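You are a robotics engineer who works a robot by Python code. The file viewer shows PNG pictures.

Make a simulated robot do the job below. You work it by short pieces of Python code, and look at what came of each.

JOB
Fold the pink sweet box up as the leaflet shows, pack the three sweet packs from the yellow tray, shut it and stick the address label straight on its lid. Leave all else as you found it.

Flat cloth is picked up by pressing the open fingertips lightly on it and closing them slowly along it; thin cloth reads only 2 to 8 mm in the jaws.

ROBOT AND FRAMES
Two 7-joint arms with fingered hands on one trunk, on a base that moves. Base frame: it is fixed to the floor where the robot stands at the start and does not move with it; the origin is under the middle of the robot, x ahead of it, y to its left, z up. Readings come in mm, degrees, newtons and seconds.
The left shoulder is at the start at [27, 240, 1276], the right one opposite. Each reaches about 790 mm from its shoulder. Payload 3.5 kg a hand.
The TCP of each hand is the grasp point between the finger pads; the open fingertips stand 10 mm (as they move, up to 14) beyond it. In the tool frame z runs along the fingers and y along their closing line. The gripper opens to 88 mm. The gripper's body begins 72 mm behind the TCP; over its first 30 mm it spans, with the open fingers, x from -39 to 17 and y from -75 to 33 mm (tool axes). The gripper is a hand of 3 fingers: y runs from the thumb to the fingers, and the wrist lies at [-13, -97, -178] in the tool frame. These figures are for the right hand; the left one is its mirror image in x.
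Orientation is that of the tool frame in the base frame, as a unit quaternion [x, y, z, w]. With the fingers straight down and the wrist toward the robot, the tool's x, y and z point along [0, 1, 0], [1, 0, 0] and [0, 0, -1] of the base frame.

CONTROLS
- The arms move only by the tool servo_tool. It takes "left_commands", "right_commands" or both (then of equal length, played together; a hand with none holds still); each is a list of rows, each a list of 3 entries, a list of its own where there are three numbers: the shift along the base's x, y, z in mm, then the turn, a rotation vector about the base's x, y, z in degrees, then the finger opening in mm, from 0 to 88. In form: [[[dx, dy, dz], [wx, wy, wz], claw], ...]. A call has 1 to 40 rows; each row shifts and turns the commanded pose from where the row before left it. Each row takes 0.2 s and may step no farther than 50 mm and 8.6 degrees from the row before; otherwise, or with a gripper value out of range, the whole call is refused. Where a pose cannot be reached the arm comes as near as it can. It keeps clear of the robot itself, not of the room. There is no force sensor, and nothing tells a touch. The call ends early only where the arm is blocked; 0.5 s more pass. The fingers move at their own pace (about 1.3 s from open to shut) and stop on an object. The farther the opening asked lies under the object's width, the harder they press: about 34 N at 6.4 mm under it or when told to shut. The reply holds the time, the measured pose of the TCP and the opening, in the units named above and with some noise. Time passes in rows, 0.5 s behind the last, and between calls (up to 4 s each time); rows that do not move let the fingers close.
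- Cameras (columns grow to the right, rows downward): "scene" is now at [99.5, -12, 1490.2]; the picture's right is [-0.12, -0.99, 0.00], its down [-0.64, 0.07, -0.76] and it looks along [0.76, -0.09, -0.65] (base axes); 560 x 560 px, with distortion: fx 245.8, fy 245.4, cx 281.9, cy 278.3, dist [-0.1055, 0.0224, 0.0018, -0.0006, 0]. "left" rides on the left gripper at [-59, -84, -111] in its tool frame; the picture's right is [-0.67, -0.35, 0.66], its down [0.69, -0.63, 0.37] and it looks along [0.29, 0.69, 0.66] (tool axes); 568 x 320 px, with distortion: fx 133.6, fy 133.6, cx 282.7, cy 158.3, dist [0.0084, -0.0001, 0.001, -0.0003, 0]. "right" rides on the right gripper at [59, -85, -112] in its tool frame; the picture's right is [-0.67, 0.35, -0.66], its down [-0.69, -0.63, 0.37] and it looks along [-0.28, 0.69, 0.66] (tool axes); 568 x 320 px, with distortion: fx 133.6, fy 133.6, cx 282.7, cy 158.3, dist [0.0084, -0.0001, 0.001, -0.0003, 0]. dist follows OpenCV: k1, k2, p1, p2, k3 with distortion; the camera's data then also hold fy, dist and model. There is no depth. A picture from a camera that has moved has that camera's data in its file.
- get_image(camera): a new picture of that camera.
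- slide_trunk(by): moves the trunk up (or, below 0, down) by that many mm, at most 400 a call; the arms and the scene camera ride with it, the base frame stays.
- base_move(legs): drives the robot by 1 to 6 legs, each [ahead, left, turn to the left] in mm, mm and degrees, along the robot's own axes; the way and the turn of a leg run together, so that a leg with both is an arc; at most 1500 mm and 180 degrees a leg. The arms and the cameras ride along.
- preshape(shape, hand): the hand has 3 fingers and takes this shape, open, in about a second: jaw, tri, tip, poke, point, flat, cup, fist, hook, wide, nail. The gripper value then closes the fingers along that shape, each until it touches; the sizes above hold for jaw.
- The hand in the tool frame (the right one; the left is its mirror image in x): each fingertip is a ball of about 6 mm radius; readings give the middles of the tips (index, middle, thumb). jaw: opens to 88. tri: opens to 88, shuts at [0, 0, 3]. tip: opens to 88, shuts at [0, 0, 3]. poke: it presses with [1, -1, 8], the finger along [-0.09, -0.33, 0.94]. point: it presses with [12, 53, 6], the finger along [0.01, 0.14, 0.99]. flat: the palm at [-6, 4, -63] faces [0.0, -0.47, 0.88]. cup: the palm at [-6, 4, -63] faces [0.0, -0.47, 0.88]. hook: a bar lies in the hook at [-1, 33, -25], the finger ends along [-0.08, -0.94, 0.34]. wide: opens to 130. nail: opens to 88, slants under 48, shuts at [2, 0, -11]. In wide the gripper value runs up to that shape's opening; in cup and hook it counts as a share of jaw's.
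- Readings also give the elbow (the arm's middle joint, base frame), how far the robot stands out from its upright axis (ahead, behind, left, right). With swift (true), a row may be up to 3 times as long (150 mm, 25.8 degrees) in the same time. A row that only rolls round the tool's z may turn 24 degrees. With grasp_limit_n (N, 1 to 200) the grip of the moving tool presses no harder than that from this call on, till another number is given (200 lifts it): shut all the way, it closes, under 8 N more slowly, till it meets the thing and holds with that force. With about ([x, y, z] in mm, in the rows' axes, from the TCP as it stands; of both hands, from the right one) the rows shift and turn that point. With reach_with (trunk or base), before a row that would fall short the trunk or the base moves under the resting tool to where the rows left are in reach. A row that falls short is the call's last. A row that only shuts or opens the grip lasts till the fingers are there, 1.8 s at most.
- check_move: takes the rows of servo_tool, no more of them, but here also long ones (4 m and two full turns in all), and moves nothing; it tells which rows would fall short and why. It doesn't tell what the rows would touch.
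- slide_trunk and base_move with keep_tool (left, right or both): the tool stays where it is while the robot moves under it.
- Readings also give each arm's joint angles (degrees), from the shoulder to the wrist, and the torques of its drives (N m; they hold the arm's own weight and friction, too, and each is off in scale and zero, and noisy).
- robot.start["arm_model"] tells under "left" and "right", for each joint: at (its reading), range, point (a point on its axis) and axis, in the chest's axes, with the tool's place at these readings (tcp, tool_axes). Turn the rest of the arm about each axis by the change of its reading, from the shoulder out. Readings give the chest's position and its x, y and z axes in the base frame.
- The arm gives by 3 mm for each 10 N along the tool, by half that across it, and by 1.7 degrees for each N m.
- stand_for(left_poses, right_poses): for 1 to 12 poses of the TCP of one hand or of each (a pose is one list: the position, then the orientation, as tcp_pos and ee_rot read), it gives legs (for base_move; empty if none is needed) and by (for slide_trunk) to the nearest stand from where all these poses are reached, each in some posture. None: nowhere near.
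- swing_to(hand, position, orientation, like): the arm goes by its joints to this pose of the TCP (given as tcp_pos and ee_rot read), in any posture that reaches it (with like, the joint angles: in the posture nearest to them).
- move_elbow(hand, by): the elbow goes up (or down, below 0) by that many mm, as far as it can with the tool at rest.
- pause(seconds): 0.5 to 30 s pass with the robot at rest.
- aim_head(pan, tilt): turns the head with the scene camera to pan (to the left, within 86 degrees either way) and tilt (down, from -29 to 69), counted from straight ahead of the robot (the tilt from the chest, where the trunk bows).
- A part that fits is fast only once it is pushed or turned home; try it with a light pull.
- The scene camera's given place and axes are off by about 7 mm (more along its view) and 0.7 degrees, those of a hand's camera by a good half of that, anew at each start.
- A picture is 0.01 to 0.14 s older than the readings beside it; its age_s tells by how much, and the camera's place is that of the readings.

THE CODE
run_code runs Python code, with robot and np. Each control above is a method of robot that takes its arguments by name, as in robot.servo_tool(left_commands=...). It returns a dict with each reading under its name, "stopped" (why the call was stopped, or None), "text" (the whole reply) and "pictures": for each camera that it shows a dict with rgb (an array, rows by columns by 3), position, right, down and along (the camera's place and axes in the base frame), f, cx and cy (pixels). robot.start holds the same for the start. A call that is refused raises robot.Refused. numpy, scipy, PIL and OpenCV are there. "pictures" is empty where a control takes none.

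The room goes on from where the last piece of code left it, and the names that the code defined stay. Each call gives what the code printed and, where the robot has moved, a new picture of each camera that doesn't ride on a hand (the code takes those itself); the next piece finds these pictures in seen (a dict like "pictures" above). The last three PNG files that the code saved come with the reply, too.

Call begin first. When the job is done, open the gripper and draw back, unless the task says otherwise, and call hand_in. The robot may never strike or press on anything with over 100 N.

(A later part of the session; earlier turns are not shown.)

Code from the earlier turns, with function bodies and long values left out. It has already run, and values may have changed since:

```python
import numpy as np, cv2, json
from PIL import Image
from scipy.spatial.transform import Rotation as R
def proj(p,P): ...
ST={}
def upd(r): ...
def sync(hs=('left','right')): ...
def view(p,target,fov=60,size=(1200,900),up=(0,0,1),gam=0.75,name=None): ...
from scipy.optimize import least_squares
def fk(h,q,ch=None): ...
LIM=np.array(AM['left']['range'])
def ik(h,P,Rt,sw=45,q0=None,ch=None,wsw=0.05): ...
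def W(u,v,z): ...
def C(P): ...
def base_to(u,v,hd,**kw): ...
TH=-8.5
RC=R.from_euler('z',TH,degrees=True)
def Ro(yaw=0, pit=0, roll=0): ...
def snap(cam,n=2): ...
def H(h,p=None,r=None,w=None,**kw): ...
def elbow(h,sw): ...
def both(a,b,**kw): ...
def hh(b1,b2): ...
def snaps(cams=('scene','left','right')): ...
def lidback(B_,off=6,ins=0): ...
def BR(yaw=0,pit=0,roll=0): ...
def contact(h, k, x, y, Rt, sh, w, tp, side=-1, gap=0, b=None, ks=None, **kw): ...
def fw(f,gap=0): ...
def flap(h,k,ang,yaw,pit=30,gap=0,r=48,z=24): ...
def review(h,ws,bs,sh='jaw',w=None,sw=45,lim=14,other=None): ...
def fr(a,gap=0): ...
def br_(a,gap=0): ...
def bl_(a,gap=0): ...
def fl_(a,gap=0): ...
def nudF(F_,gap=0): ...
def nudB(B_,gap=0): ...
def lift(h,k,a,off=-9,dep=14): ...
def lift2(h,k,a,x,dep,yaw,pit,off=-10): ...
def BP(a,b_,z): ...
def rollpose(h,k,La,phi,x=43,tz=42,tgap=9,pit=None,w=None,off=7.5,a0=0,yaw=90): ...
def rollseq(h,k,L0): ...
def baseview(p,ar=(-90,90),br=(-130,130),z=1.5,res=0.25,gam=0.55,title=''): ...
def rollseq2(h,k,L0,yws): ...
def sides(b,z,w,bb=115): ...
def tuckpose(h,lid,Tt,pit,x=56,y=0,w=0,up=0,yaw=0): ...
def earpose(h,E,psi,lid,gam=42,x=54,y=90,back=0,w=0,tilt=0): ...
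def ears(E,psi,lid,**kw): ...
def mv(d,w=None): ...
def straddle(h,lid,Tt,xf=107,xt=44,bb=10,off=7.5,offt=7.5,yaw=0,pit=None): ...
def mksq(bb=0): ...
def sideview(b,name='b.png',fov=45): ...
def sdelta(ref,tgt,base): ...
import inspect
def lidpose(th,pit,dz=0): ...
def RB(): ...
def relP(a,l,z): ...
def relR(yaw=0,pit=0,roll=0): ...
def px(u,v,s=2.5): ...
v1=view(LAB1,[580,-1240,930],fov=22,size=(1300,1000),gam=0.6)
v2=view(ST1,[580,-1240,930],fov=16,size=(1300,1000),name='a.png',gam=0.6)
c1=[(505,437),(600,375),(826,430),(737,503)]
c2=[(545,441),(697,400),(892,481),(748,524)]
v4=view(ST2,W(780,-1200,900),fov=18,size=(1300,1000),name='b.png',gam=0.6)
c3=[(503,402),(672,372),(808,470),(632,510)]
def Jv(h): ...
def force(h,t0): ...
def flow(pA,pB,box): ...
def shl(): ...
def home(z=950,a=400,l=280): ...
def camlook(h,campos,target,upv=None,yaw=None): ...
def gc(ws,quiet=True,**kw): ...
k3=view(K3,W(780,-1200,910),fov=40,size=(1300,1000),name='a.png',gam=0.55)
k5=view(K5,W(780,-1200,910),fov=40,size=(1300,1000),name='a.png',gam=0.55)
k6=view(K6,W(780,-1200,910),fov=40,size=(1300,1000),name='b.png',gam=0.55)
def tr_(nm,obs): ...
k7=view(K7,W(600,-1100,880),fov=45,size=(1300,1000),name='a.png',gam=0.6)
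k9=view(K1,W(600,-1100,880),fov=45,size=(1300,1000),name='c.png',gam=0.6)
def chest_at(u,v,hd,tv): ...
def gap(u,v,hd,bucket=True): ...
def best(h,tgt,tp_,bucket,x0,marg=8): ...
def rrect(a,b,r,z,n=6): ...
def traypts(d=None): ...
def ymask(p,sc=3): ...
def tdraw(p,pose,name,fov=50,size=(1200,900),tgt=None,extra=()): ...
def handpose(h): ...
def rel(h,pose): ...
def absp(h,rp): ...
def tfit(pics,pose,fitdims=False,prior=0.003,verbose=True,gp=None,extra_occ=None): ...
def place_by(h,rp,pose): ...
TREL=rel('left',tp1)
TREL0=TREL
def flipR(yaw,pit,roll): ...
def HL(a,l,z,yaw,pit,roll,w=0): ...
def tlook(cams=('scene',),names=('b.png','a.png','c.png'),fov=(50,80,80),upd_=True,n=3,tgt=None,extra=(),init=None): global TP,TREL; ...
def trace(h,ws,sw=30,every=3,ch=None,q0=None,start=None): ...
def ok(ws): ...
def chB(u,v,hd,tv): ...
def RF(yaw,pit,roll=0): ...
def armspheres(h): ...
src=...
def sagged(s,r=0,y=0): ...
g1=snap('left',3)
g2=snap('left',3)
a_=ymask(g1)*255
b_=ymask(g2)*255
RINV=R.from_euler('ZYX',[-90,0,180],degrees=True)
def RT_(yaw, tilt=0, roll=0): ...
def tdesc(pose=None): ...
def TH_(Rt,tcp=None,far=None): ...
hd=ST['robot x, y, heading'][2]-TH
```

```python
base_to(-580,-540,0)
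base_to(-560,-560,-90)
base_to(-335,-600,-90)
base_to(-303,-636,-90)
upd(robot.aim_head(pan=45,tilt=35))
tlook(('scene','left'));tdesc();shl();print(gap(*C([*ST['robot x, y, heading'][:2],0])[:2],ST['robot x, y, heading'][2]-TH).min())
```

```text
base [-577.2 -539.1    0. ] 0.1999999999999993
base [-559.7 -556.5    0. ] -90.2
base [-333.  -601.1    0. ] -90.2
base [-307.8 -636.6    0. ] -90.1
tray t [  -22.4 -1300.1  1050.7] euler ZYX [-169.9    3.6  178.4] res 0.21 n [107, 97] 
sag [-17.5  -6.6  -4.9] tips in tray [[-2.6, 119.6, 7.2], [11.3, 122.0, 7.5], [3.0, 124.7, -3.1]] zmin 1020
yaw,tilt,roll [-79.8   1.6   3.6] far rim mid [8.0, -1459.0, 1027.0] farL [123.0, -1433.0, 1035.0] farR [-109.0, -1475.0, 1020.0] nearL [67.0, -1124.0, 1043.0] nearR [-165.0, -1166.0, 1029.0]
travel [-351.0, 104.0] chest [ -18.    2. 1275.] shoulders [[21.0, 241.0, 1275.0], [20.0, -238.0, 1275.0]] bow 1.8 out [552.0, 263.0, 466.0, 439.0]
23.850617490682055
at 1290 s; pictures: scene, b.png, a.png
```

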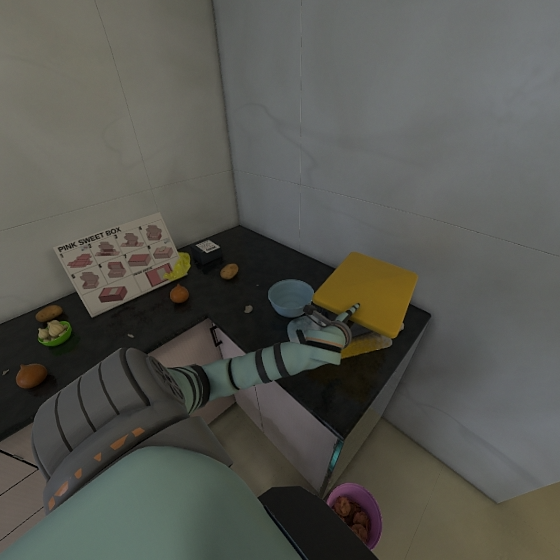

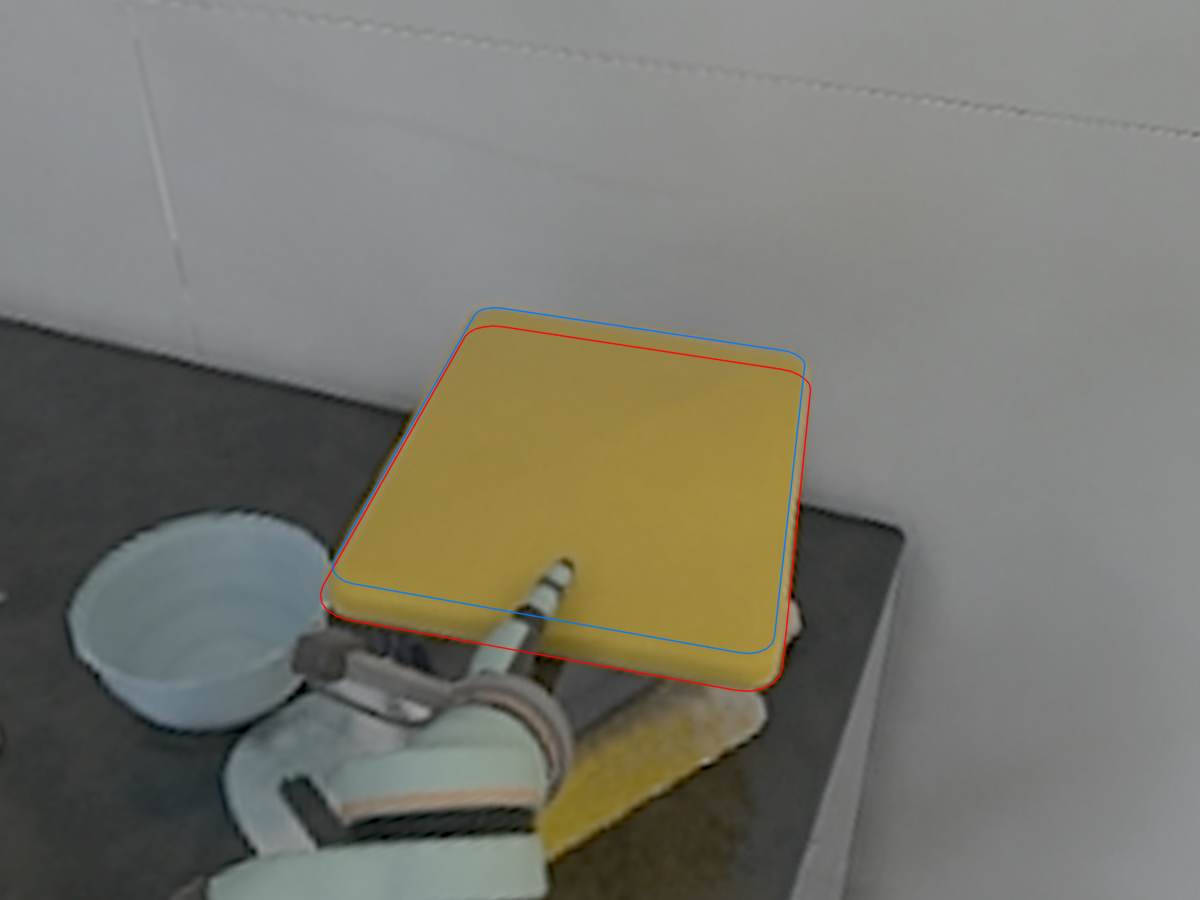

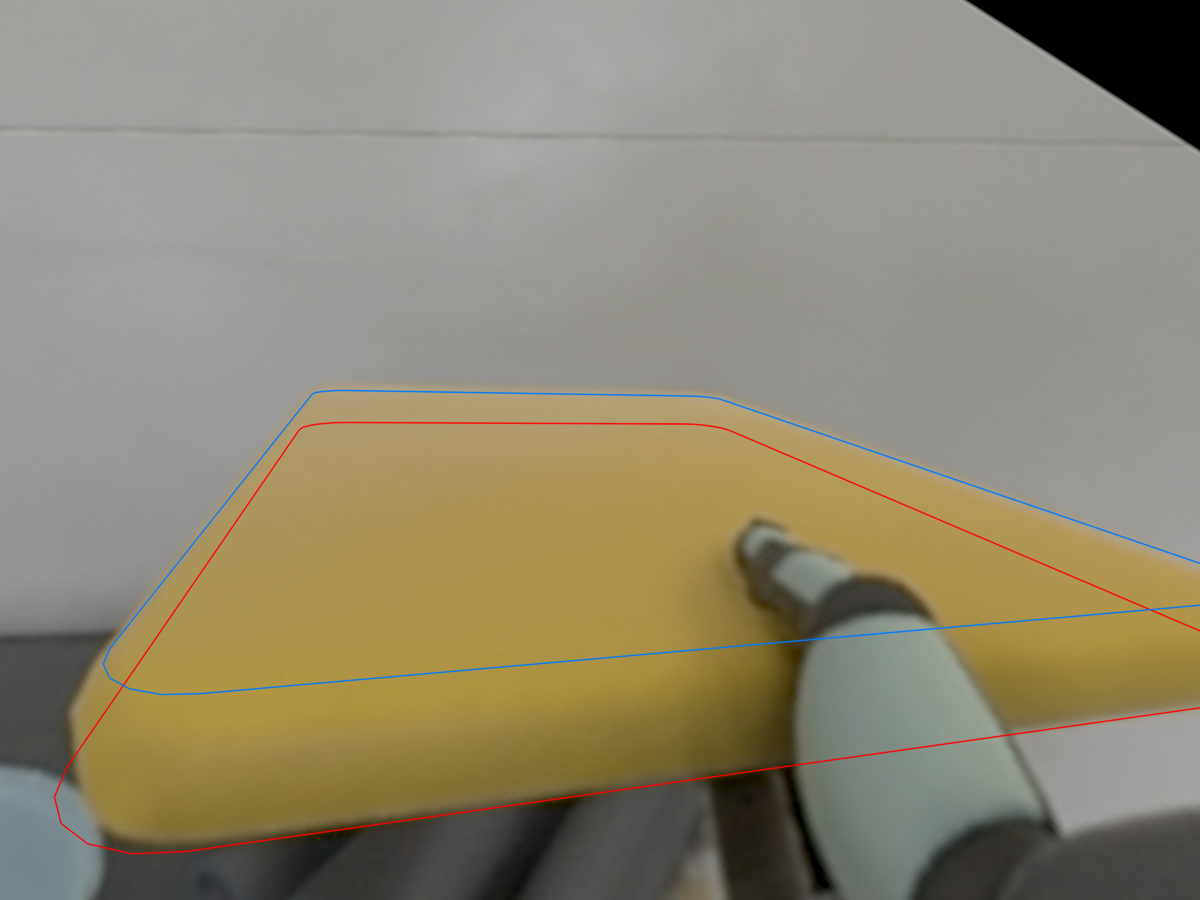

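```python
def dpts(x):
    u,v,yw,d,w,z=x[:6];Rz=R.from_euler('z',yw,degrees=True);f=lambda a,b,zz:np.r_[(np.array([u,v,0])+Rz.apply([a,b,0]))[:2],zz]
    lf,ll,lw,dr=x[6:10]
    return dict(tBL=f(d,w/2,z),tBR=f(d,-w/2,z),tFL=f(0,w/2,z),tFR=f(0,-w/2,z),bFL=f(0,w/2,850),bFR=f(0,-w/2,850),bBL=f(d,w/2,850),
      BL=f(lf+ll,lw/2,z+1),BR=f(lf+ll,-lw/2,z+1),FL=f(lf,lw/2,z+1-dr),FR=f(lf,-lw/2,z+1-dr))
DOBS=[(v1,dict(BL=c1[0],BR=c1[1],FR=c1[2],FL=c1[3],bFL=(642,655))),
 (v2,dict(BL=c2[0],BR=c2[1],FR=c2[2],FL=c2[3],tBL=(458,452),bFL=(652,692))),
 (v4,dict(BL=c3[0],BR=c3[1],FR=c3[2],FL=c3[3],tBL=(425,398),tBR=(688,358),bFL=(540,660),bFR=(812,605))),
 (k3,dict(BL=(465,407),BR=(728,387),FR=(895,487),FL=(598,530),tBL=(380,402),tBR=(742,368),bFL=(485,765),bFR=(888,700))),
 (k5,dict(BR=(762,375),FR=(826,520),FL=(545,532),tBR=(795,362),tFR=(865,470),bFL=(465,722),bFR=(858,697))),
 (k6,dict(tBL=(368,452),tFL=(465,452),tFR=(900,452),bFL=(465,752))),
 (k7,dict(BL=(603,303),BR=(693,292),FR=(752,343),FL=(655,357),tBL=(570,302),tBR=(700,284))),
 (k9,dict(BL=(620,347),BR=(692,337),FR=(733,377),FL=(660,390),tBL=(590,343),tBR=(700,331),bFL=(630,448),bFR=(740,432)))]
def fD(x):
    P=dpts(x);out=[]
    for i,(v_,ob) in enumerate(DOBS):
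        s=(134 if v_ in(k3,k5,k6) else 246)/v_['f'] if False else (134 if i in(3,4,5) else 246)/v_['f']
        for k,uv in ob.items(): out.append((proj(v_,RC.apply(P[k])[None])[0]-uv)*s+x[10+2*i:12+2*i])
    return np.r_[np.concatenate(out),x[10:]*0.8]
so=least_squares(fD,np.r_[759,-1203,-2,98,114,924,-32,112,76,3,np.zeros(16)],loss='soft_l1',f_scale=0.5)
print(so.x[:10].round(1),np.abs(so.fun).mean());DX=so.x[:10].copy();DP=dpts(DX);DP0=dict(DP)
for k,v_ in DP.items(): print(k,v_.round(1))
```

```text
[  761.8 -1204.3    -1.5   103.7   117.5   923.3   -32.9   112.4    78.4     2.1] 0.18205183126530197
tBL [  867.  -1148.3   923.3]
tBR [  863.9 -1265.8   923.3]
tFL [  763.3 -1145.6   923.3]
tFR [  760.2 -1263.    923.3]
bFL [  763.3 -1145.6   850. ]
bFR [  760.2 -1263.    850. ]
bBL [  867.  -1148.3   850. ]
BL [  842.3 -1167.2   924.3]
BR [  840.3 -1245.6   924.3]
FL [  729.9 -1164.3   922.3]
FR [  727.9 -1242.6   922.3]
at 1290 s; pictures: none, as the robot has not moved
```

```python
def hookpose(psi,tilt,lat,marg=14,roll=0,zr=906):
    a=np.array([np.cos(np.radians(psi)),np.sin(np.radians(psi)),0]);l=np.array([-a[1],a[0],0])
    s=max(DP['tBR']@a,DP['tBL']@a)+marg
    far=s*a+(DP['tBR']@l+lat)*l;far[2]=zr
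    Rt=RT_(psi,tilt,roll);t=far-Rt.apply([0,-162.5,19]);return (Rt,t),far
LEAF=np.linspace([726,-1046,852],[858,-1049,1137],30)
def leafgap(pose):
    E=pose[0].apply(np.linspace([-123.5,160,10],[-123.5,-160,10],40))+pose[1]
    return np.linalg.norm(E[:,None]-LEAF[None],axis=2).min()
def slack(h,P,Rt,ch):
    # how much farther (along the shoulder line) the pose could be
    q=np.array([65,76,5,29,20,-50,-126.]);d=P-ch[0];d[2]=0;d/=np.linalg.norm(d)
    o=ik(h,P+60*d,Rt,20,q0=q,ch=ch,wsw=0.001)
    f=lambda q:np.r_[(fk(h,q,ch)[0]-P)-d*((fk(h,q,ch)[0]-P)@d),0.05*((fk(h,q,ch)[0]-P)@d-200),600*R.from_matrix(fk(h,q,ch)[1]@Rt.as_matrix().T).as_rotvec()]
    s_=least_squares(f,o[2],bounds=(LIM[:,0]+2,LIM[:,1]-2),max_nfev=40)
    return (fk(h,s_.x,ch)[0]-P)@d,s_.x
for bs in[(-308,-637,-90,100),(-296,-648,-90,100),(-296,-648,-90,60)]:
  ch=chB(*bs)
  for psi,lat in[(-10,85),(-15,70),(-20,45),(-25,20),(-30,0)]:
    pose,far=hookpose(psi,8,lat);P,Rh_=place_by('left',TREL,pose)
    s,q=slack('left',W(*P),Rh_,ch);print(bs,psi,lat,'tcp',P.round(),'leaf gap %.0f'%leafgap(pose),'slack %.0f'%s,q.round().astype(int).tolist())
```

```text
(-308, -637, -90, 100) -10 85 tcp [  615. -1138.   961.] leaf gap 11 slack -7 [77, 79, -31, 11, 45, -46, -133]
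(-308, -637, -90, 100) -15 70 tcp [  623. -1131.   961.] leaf gap 8 slack -5 [78, 83, -61, 11, 79, -39, -143]
(-308, -637, -90, 100) -20 45 tcp [  627. -1134.   961.] leaf gap 4 slack -7 [80, 85, -82, 11, 105, -34, -155]
(-308, -637, -90, 100) -25 20 tcp [  629. -1136.   961.] leaf gap 14 slack -8 [79, 86, -86, 11, 122, -32, -169]
(-308, -637, -90, 100) -30 0 tcp [  631. -1134.   961.] leaf gap 18 slack -12 [58, 90, -34, 21, 92, -36, -170]
(-296, -648, -90, 100) -10 85 tcp [  615. -1138.   961.] leaf gap 11 slack 9 [77, 79, -28, 11, 43, -46, -134]
(-296, -648, -90, 100) -15 70 tcp [  623. -1131.   961.] leaf gap 8 slack 11 [76, 83, -53, 11, 73, -40, -144]
(-296, -648, -90, 100) -20 45 tcp [  627. -1134.   961.] leaf gap 4 slack 9 [80, 86, -86, 11, 110, -33, -156]
(-296, -648, -90, 100) -25 20 tcp [  629. -1136.   961.] leaf gap 14 slack 7 [78, 87, -83, 11, 120, -32, -170]
(-296, -648, -90, 100) -30 0 tcp [  631. -1134.   961.] leaf gap 18 slack 3 [56, 90, -32, 22, 92, -36, -170]
(-296, -648, -90, 60) -10 85 tcp [  615. -1138.   961.] leaf gap 11 slack 17 [88, 79, 43, 11, -20, -50, -150]
(-296, -648, -90, 60) -15 70 tcp [  623. -1131.   961.] leaf gap 8 slack 18 [85, 81, 44, 11, -10, -48, -161]
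(-296, -648, -90, 60) -20 45 tcp [  627. -1134.   961.] leaf gap 4 slack 15 [93, 91, -91, 11, 114, -38, -161]
(-296, -648, -90, 60) -25 20 tcp [  629. -1136.   961.] leaf gap 14 slack 13 [83, 93, -61, 13, 103, -40, -170]
(-296, -648, -90, 60) -30 0 tcp [  631. -1134.   961.] leaf gap 18 slack 6 [55, 96, -21, 25, 92, -43, -170]
at 1290 s; pictures: none, as the robot has not moved
```

```python
gc([TH_(RT_(-55,0,1),tcp=(200,-1120,1050)),TH_(RT_(-20,0,1),tcp=(430,-1080,1040))],step=25,ang=4)
elbow('left',30)
upd(robot.slide_trunk(by=-170,keep_tool='left'));sync();shl()
upd(robot.aim_head(pan=60,tilt=20))
DL=[(np.array([DP[k] for k in('tFL','tFR','tBR','tBL')]),(0,255,0))]
tlook(('scene','left'),extra=DL);tdesc()
pr_=snap('right',3);Image.fromarray((255*(pr_['rgb']/255.)**0.65).astype(np.uint8)).resize((1420,800),Image.LANCZOS).save('c.png')
```

```text
left at [  429.1 -1078.8  1041.8] err [-0.9  1.2  1.8] rot err 0.5 w 0.1 sw 48 q [10, 47, 10, 75, 0, -66, -99]
left swivel now 33 [-0.5  1.7  0.7]
travel [-181.0, 274.0] chest [  33.    1. 1103.] shoulders [[72.0, 240.0, 1097.0], [70.0, -238.0, 1097.0]] bow 11.4 out [466.0, 263.0, 754.0, 433.0]
tray t [  542.7 -1120.9  1046.5] euler ZYX [-110.1    2.7 -179.7] res 0.26 n [103, 93] 
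sag [-17.7  -6.2  -3.3] tips in tray [[-5.5, 115.7, 7.0], [7.1, 118.2, 7.1], [-0.2, 120.7, -3.4]] zmin 1021
yaw,tilt,roll [-20.1  -0.3   2.7] far rim mid [696.0, -1176.0, 1029.0] farL [731.0, -1063.0, 1034.0] farR [650.0, -1285.0, 1023.0] nearL [436.0, -955.0, 1032.0] nearR [355.0, -1177.0, 1021.0]
at 1300 s; pictures: scene, b.png, a.png, c.png
```

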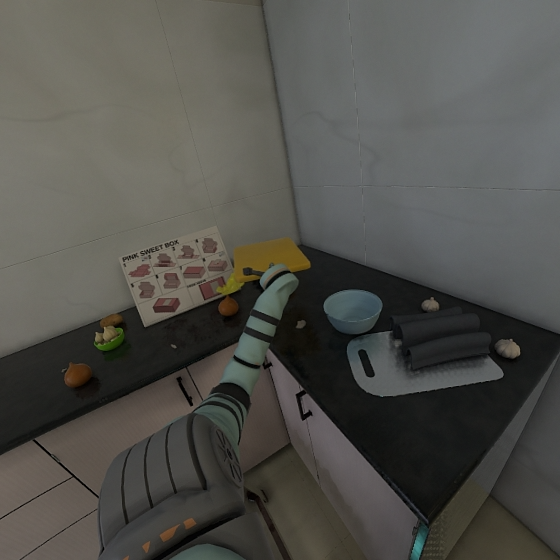

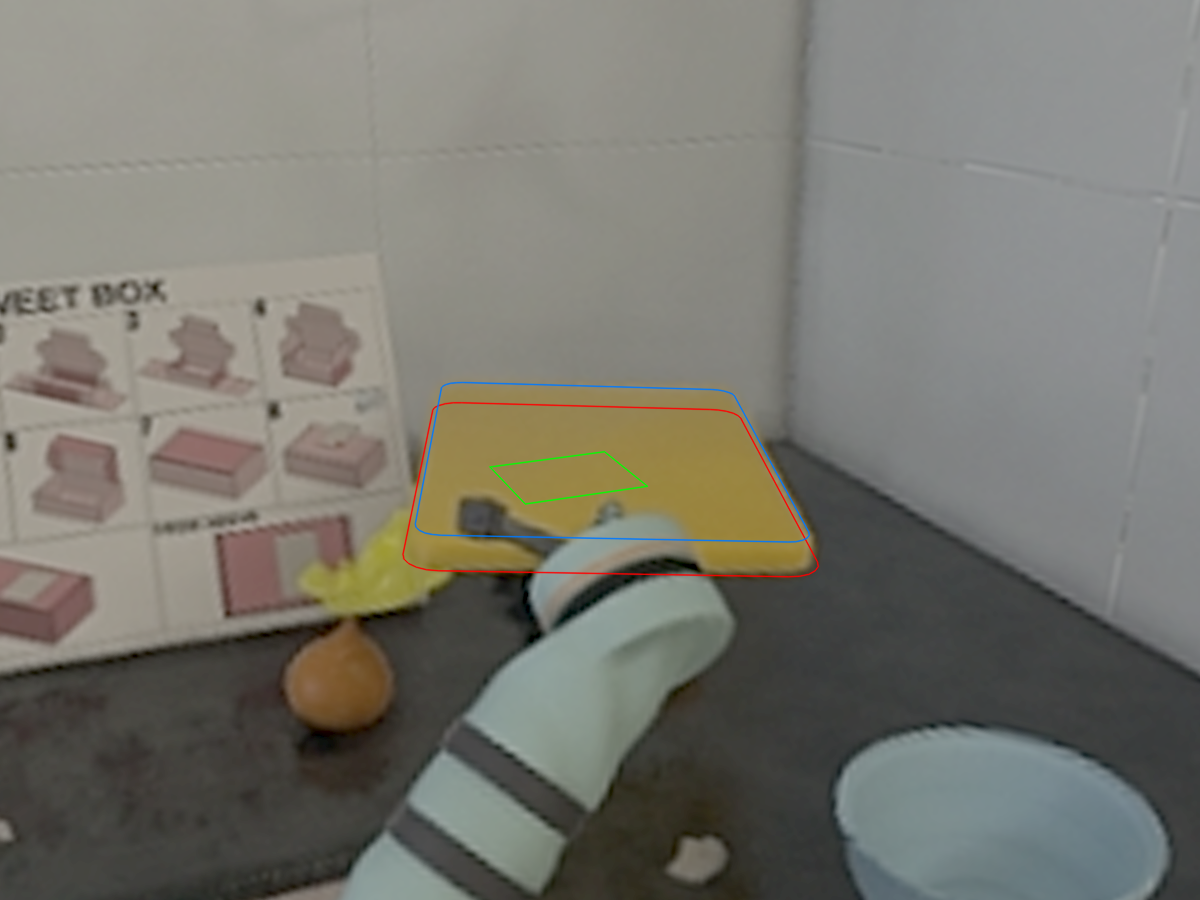

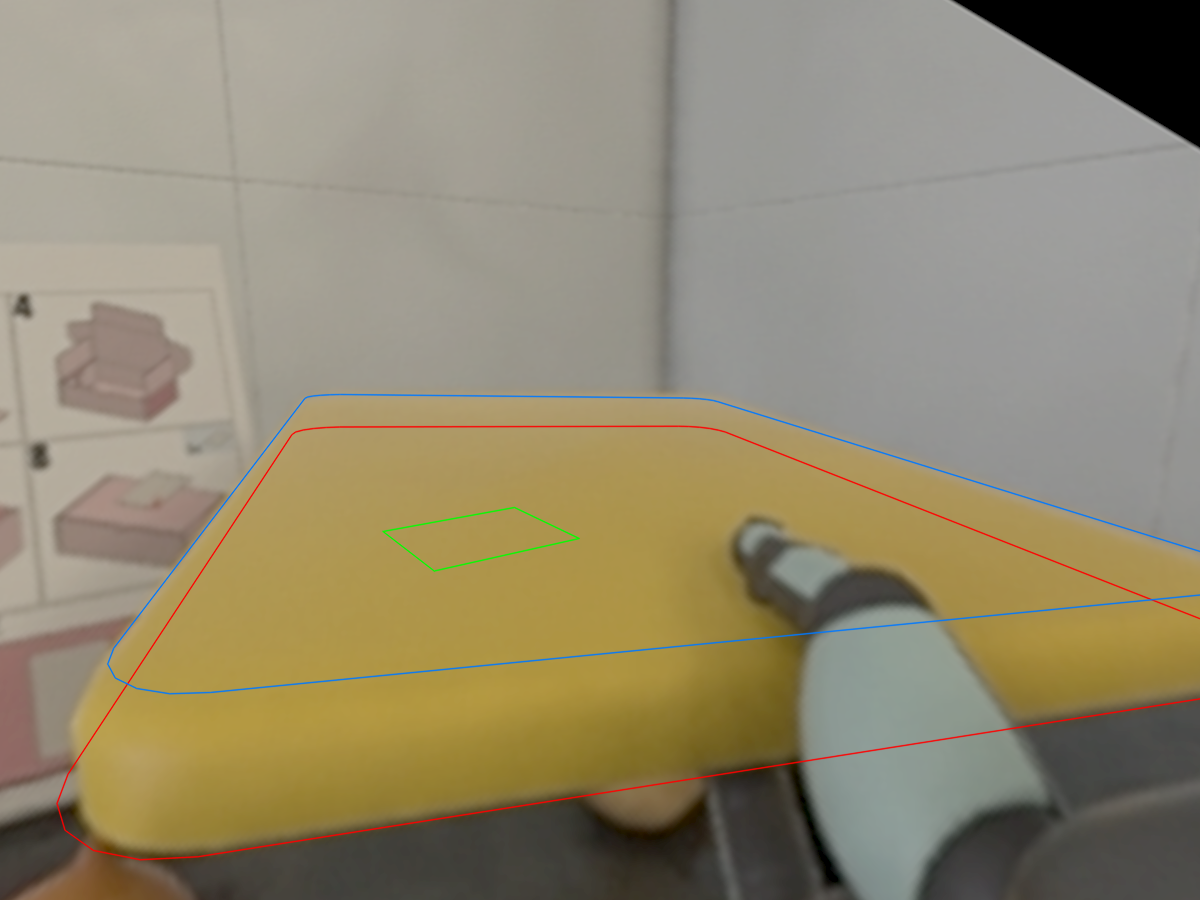

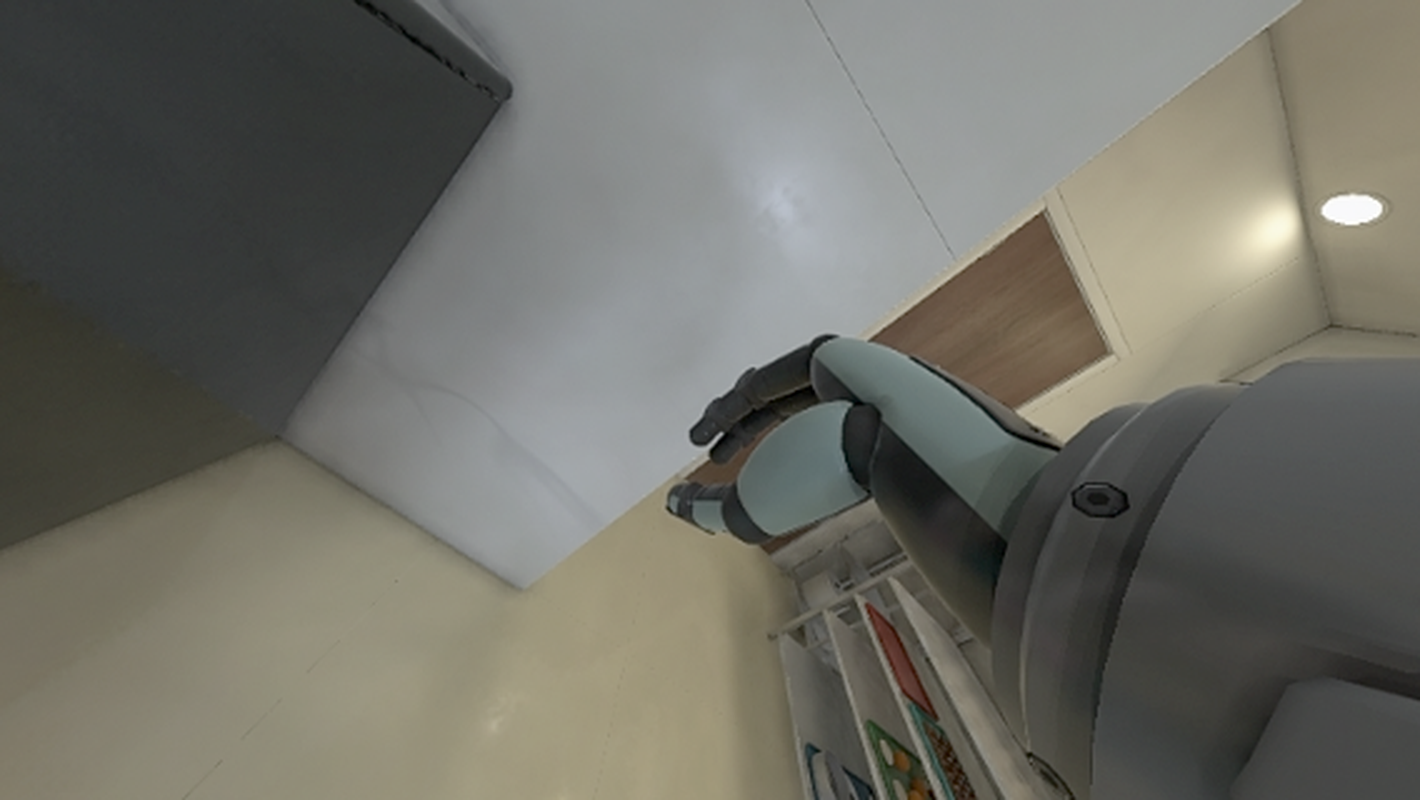

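```python
gc([H('right',(-520,-1080,860),Ro(-40,35),20),H('right',(-440,-1010,860),Ro(15,35),20)],step=25)
upd(robot.slide_trunk(by=-60,keep_tool='both'));sync();shl()
pr_=snap('right',4);Image.fromarray((255*(pr_['rgb']/255.)**0.65).astype(np.uint8)).resize((1420,800),Image.LANCZOS).save('c.png')
view(pr_,W(-200,-900,800),fov=110,size=(1200,1100),name='a.png',gam=0.6);print(C(pr_['position']),ST['left_joint angles'],C(ST['left_elbow']))
```

```text
right at [ -442.6 -1010.7   856.5] err [-2.6 -0.7 -3.5] rot err 0.4 w 18.8 sw 65 q [30, 55, -24, 110, 149, -84, -51]
travel [-121.0, 334.0] chest [  60.    1. 1036.] shoulders [[99.0, 241.0, 1026.0], [97.0, -238.0, 1026.0]] bow 16.7 out [495.0, 263.0, 754.0, 564.0]
[-585.2 -985.3  904.3] [28.3, 52.5, 46.0, 103.5, 29.2, -102.4, -128.2] [ 173.2 -829.8  859.9]
at 1306 s; pictures: scene, c.png, a.png
```

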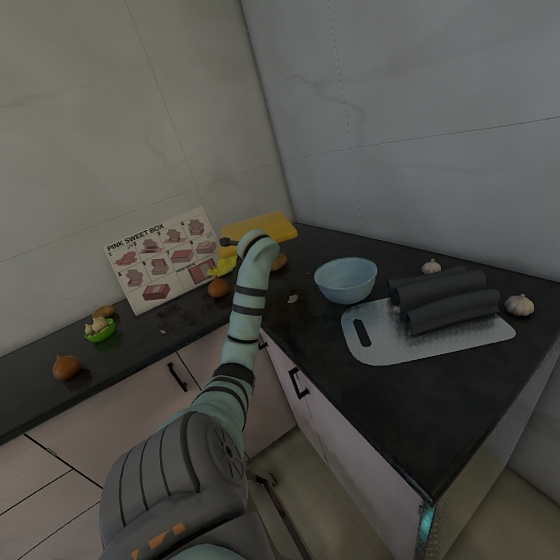

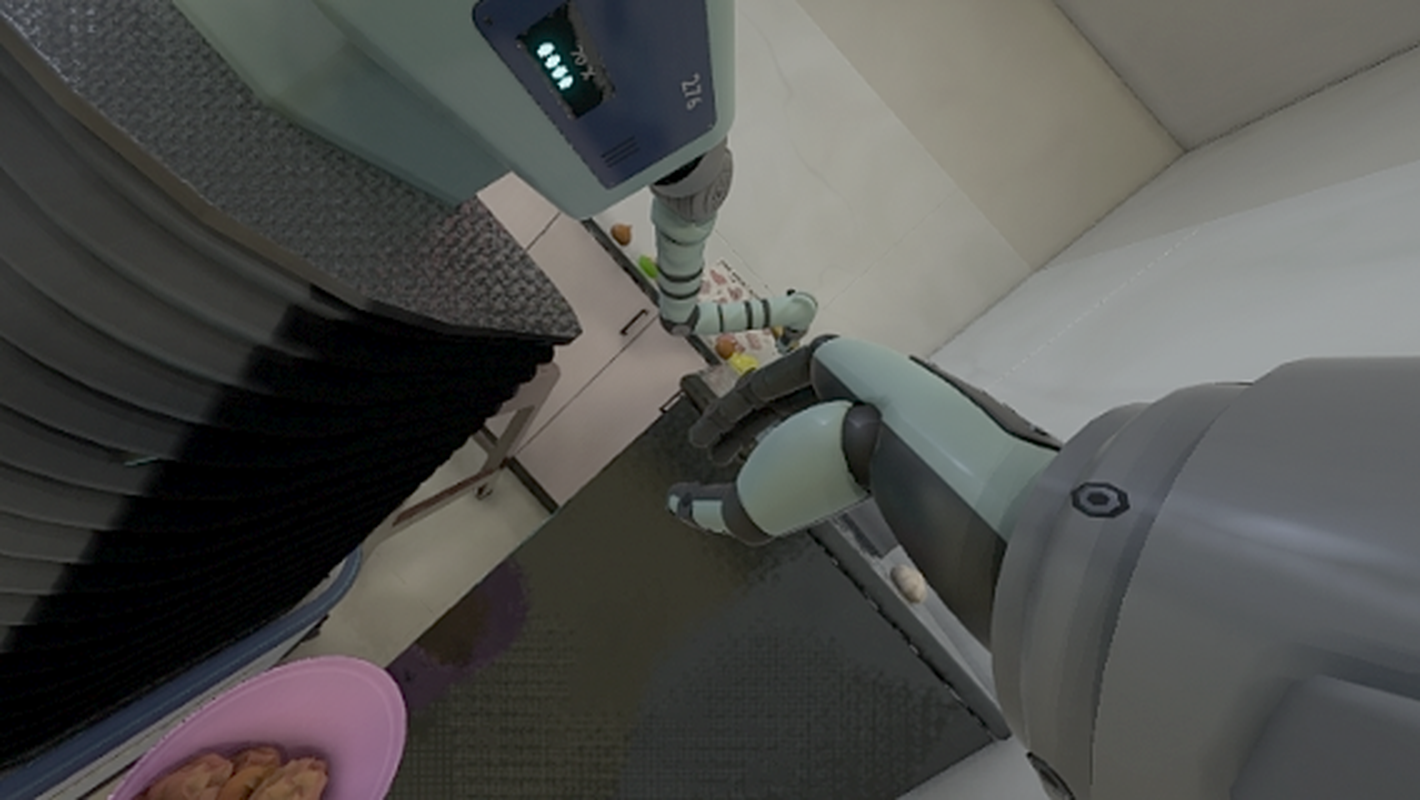

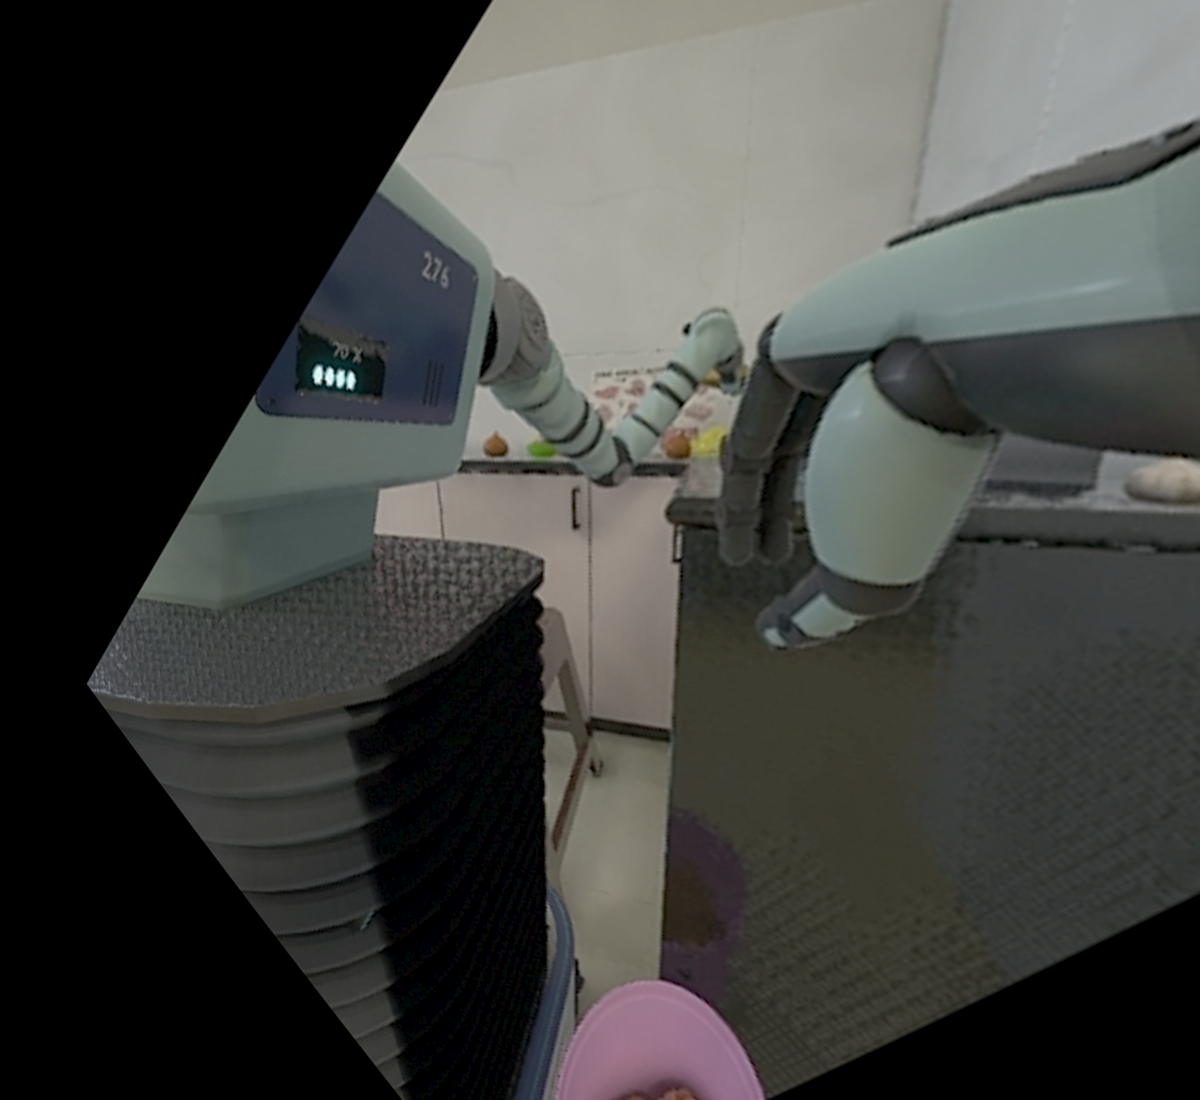

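```python
gc([TH_(RT_(-16,0,1),tcp=(480,-1110,1010))],step=15,ang=3)
upd(robot.move_elbow(hand='left',by=60));print(C(ST['left_elbow']),ST['left_joint angles'])
upd(robot.slide_trunk(by=-45,keep_tool='both'));sync();shl();print(C(ST['left_elbow']),ST['left_joint angles'])
base_to(-297,-647,-90)
print('gap',gap(*C([*ST['robot x, y, heading'][:2],0])[:2],ST['robot x, y, heading'][2]-TH).min())
tlook(('scene','left'),extra=DL);tdesc()
def hookH(psi,tilt,lat,marg=14,roll=0,zr=906,back=0):
    pose,far=hookpose(psi,tilt,lat,marg-back,roll,zr);P,Rh_=place_by('left',TREL,pose);return H('left',P,Rh_,0)
for psi,lat in[(-8,82),(-12,70),(-16,55)]:
  for marg in(14,22):
    print(psi,lat,marg,'leaf %.0f %.0f'%(leafgap(hookpose(psi,0,lat,marg,0,948)[0]),leafgap(hookpose(psi,8,lat,marg)[0])),C(hookH(psi,8,lat,marg)['left'][0]).round(),ok([hookH(psi,0,lat,marg,zr=955,back=110),hookH(psi,0,lat,marg,zr=948),hookH(psi,8,lat,marg)]))
```

```text
left at [  478.9 -1111.2  1009.6] err [-1.1 -1.2 -0.4] rot err 0.3 w 0.3 sw 29 q [31, 56, 39, 86, 20, -88, -124]
[ 223.1 -788.3  941. ] [16.9, 72.8, 28.1, 85.4, 34.7, -88.1, -103.5]
travel [-76.0, 379.0] chest [ 84.   3. 983.] shoulders [[121.0, 242.0, 970.0], [119.0, -237.0, 971.0]] bow 21.4 out [494.0, 263.0, 802.0, 577.0]
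[ 226.  -804.3  911.8] [16.3, 77.4, 38.7, 87.7, 42.6, -93.8, -106.5]
base [-297.5 -650.4    0. ] -90.3
gap 9.77832430939742
tray t [  605.2 -1153.4  1013.3] euler ZYX [-105.5    0.6  180. ] res 0.16 n [48, 93] 
sag [-17.5  -6.5  -3.7] tips in tray [[-4.3, 116.1, 7.4], [8.2, 118.5, 7.7], [1.1, 121.1, -3.0]] zmin 993
yaw,tilt,roll [-15.5   0.    0.6] far rim mid [762.0, -1197.0, 994.0] farL [788.0, -1081.0, 996.0] farR [725.0, -1309.0, 993.0] nearL [485.0, -998.0, 996.0] nearR [422.0, -1225.0, 993.0]
-8 82 14 leaf 4 6 [  614. -1148.   960.] OK
-8 82 22 leaf 4 5 [  621. -1149.   960.] OK
-12 70 14 leaf 5 4 [  620. -1143.   960.] OK
-12 70 22 leaf 5 3 [  628. -1144.   960.] OK
-16 55 14 leaf 8 7 [  625. -1140.   960.] OK
-16 55 22 leaf 8 6 [  633. -1142.   960.] OK
at 1312 s; pictures: scene, b.png, a.png
```

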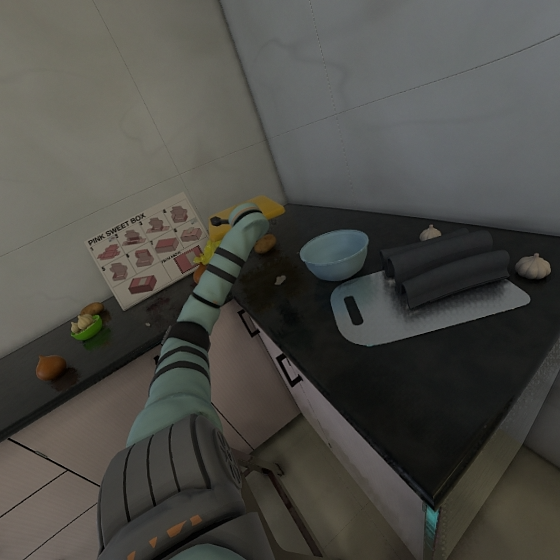

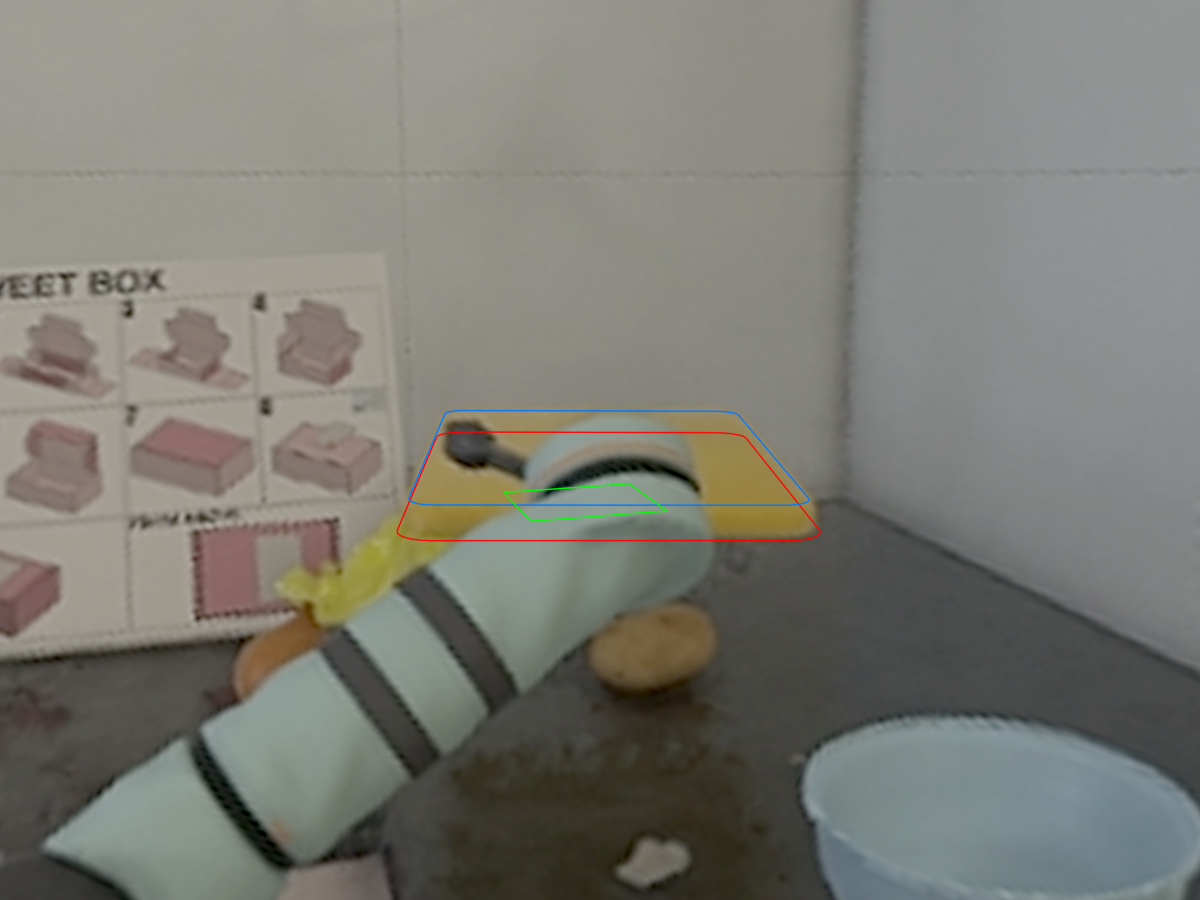

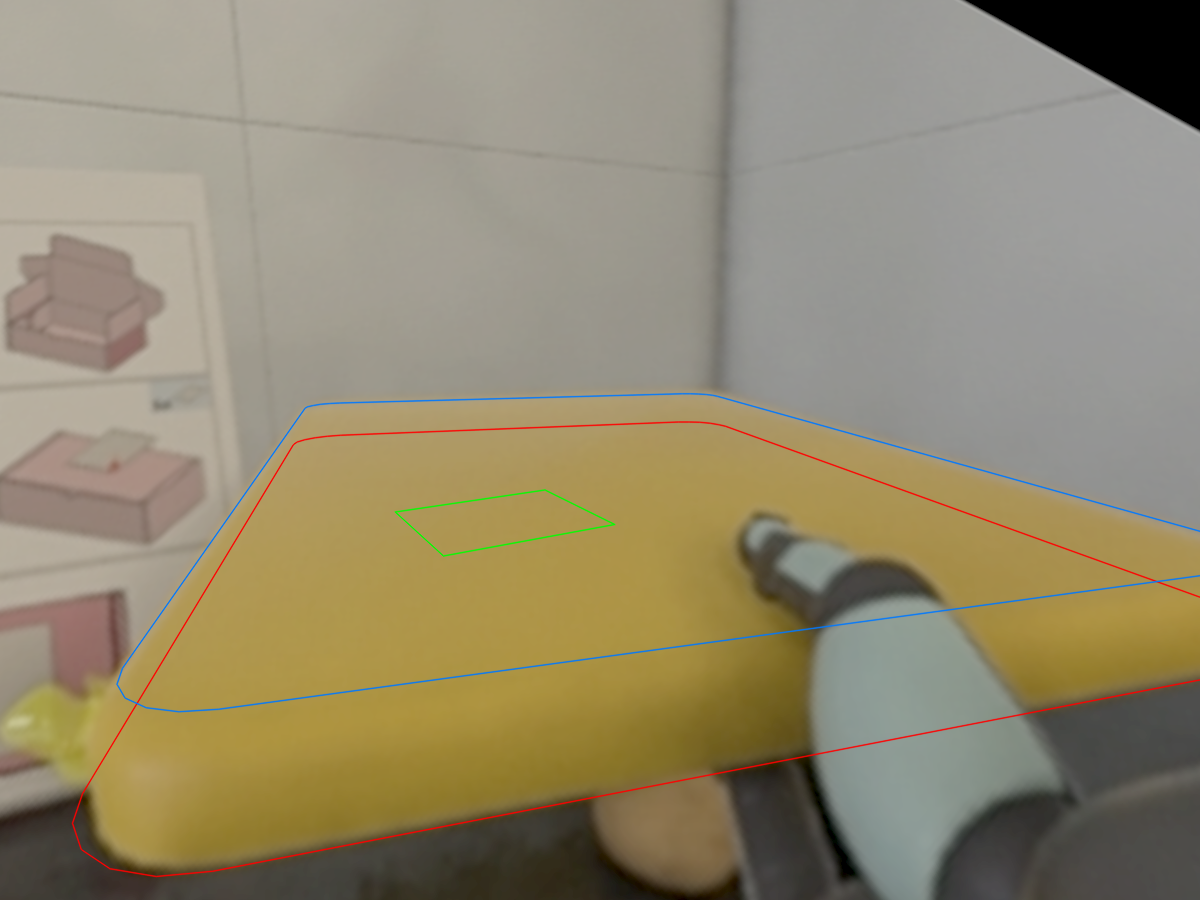

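```python
for psi,lat in[(-10,60),(-14,48),(-18,35)]:
  for marg in(16,22):
    print(psi,lat,marg,'leaf %.0f %.0f'%(leafgap(hookpose(psi,3,lat,marg,0,950)[0]),leafgap(hookpose(psi,11,lat,marg)[0])),C(hookH(psi,11,lat,marg)['left'][0]).round(),ok([hookH(psi,0,lat,marg,1.5,zr=965,back=110),hookH(psi,3,lat,marg,1.5,zr=950),hookH(psi,11,lat,marg,1.5,zr=900)]))
HK=dict(psi=-14,lat=48,marg=19,roll=1.5)
gc([hookH(tilt=1,zr=965,back=110,**HK),hookH(tilt=3,zr=955,back=40,**HK)],step=10,ang=2)
tlook(('scene','left'),extra=DL);tdesc();print(C(ST['left_elbow']))
```

```text
-10 60 16 leaf 18 16 [  619. -1162.   975.] left hand would fall short: row 3 (row 3: the arm is stretched; short by 9.0 mm and 5.0 degrees; no clear posture reaches the last
-10 60 22 leaf 18 16 [  625. -1163.   975.] left hand would fall short: row 3 (row 3: the arm is stretched; short by 13.0 mm and 8.0 degrees; no clear posture reaches the las
-14 48 16 leaf 21 18 [  624. -1157.   975.] left hand would fall short: row 3 (row 3: the arm is stretched; short by 6.0 mm and 3.0 degrees; no clear posture reaches the last
-14 48 22 leaf 21 19 [  630. -1158.   975.] left hand would fall short: row 3 (row 3: the arm is stretched; short by 10.0 mm and 6.0 degrees; no clear posture reaches the las
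-18 35 16 leaf 24 21 [  628. -1153.   975.] left hand would fall short: row 3 (row 3: the arm is stretched; short by 4.0 mm and 3.0 degrees; no clear posture reaches the last
-18 35 22 leaf 24 21 [  634. -1154.   975.] left hand would fall short: row 3 (row 3: the arm is stretched; short by 9.0 mm and 6.0 degrees; no clear posture reaches the last
left at [  580.  -1146.4   984.9] err [-1.3  0.1 -0.1] rot err 0.1 w 0.2 sw 61 q [36, 85, 16, 54, 40, -69, -120]
tray t [  696.6 -1175.9   981.9] euler ZYX [-104.8    2.2  176.6] res 0.20 n [44, 94] 
sag [-17.8  -5.6  -3.1] tips in tray [[-3.5, 115.7, 7.6], [9.1, 117.9, 7.8], [1.8, 120.7, -2.8]] zmin 949
yaw,tilt,roll [-14.6   3.4   2.2] far rim mid [853.0, -1216.0, 953.0] farL [877.0, -1101.0, 958.0] farR [817.0, -1329.0, 949.0] nearL [574.0, -1021.0, 977.0] nearR [514.0, -1249.0, 968.0]
[ 231.2 -862.4  958. ]
at 1316 s; pictures: scene, b.png, a.png
```

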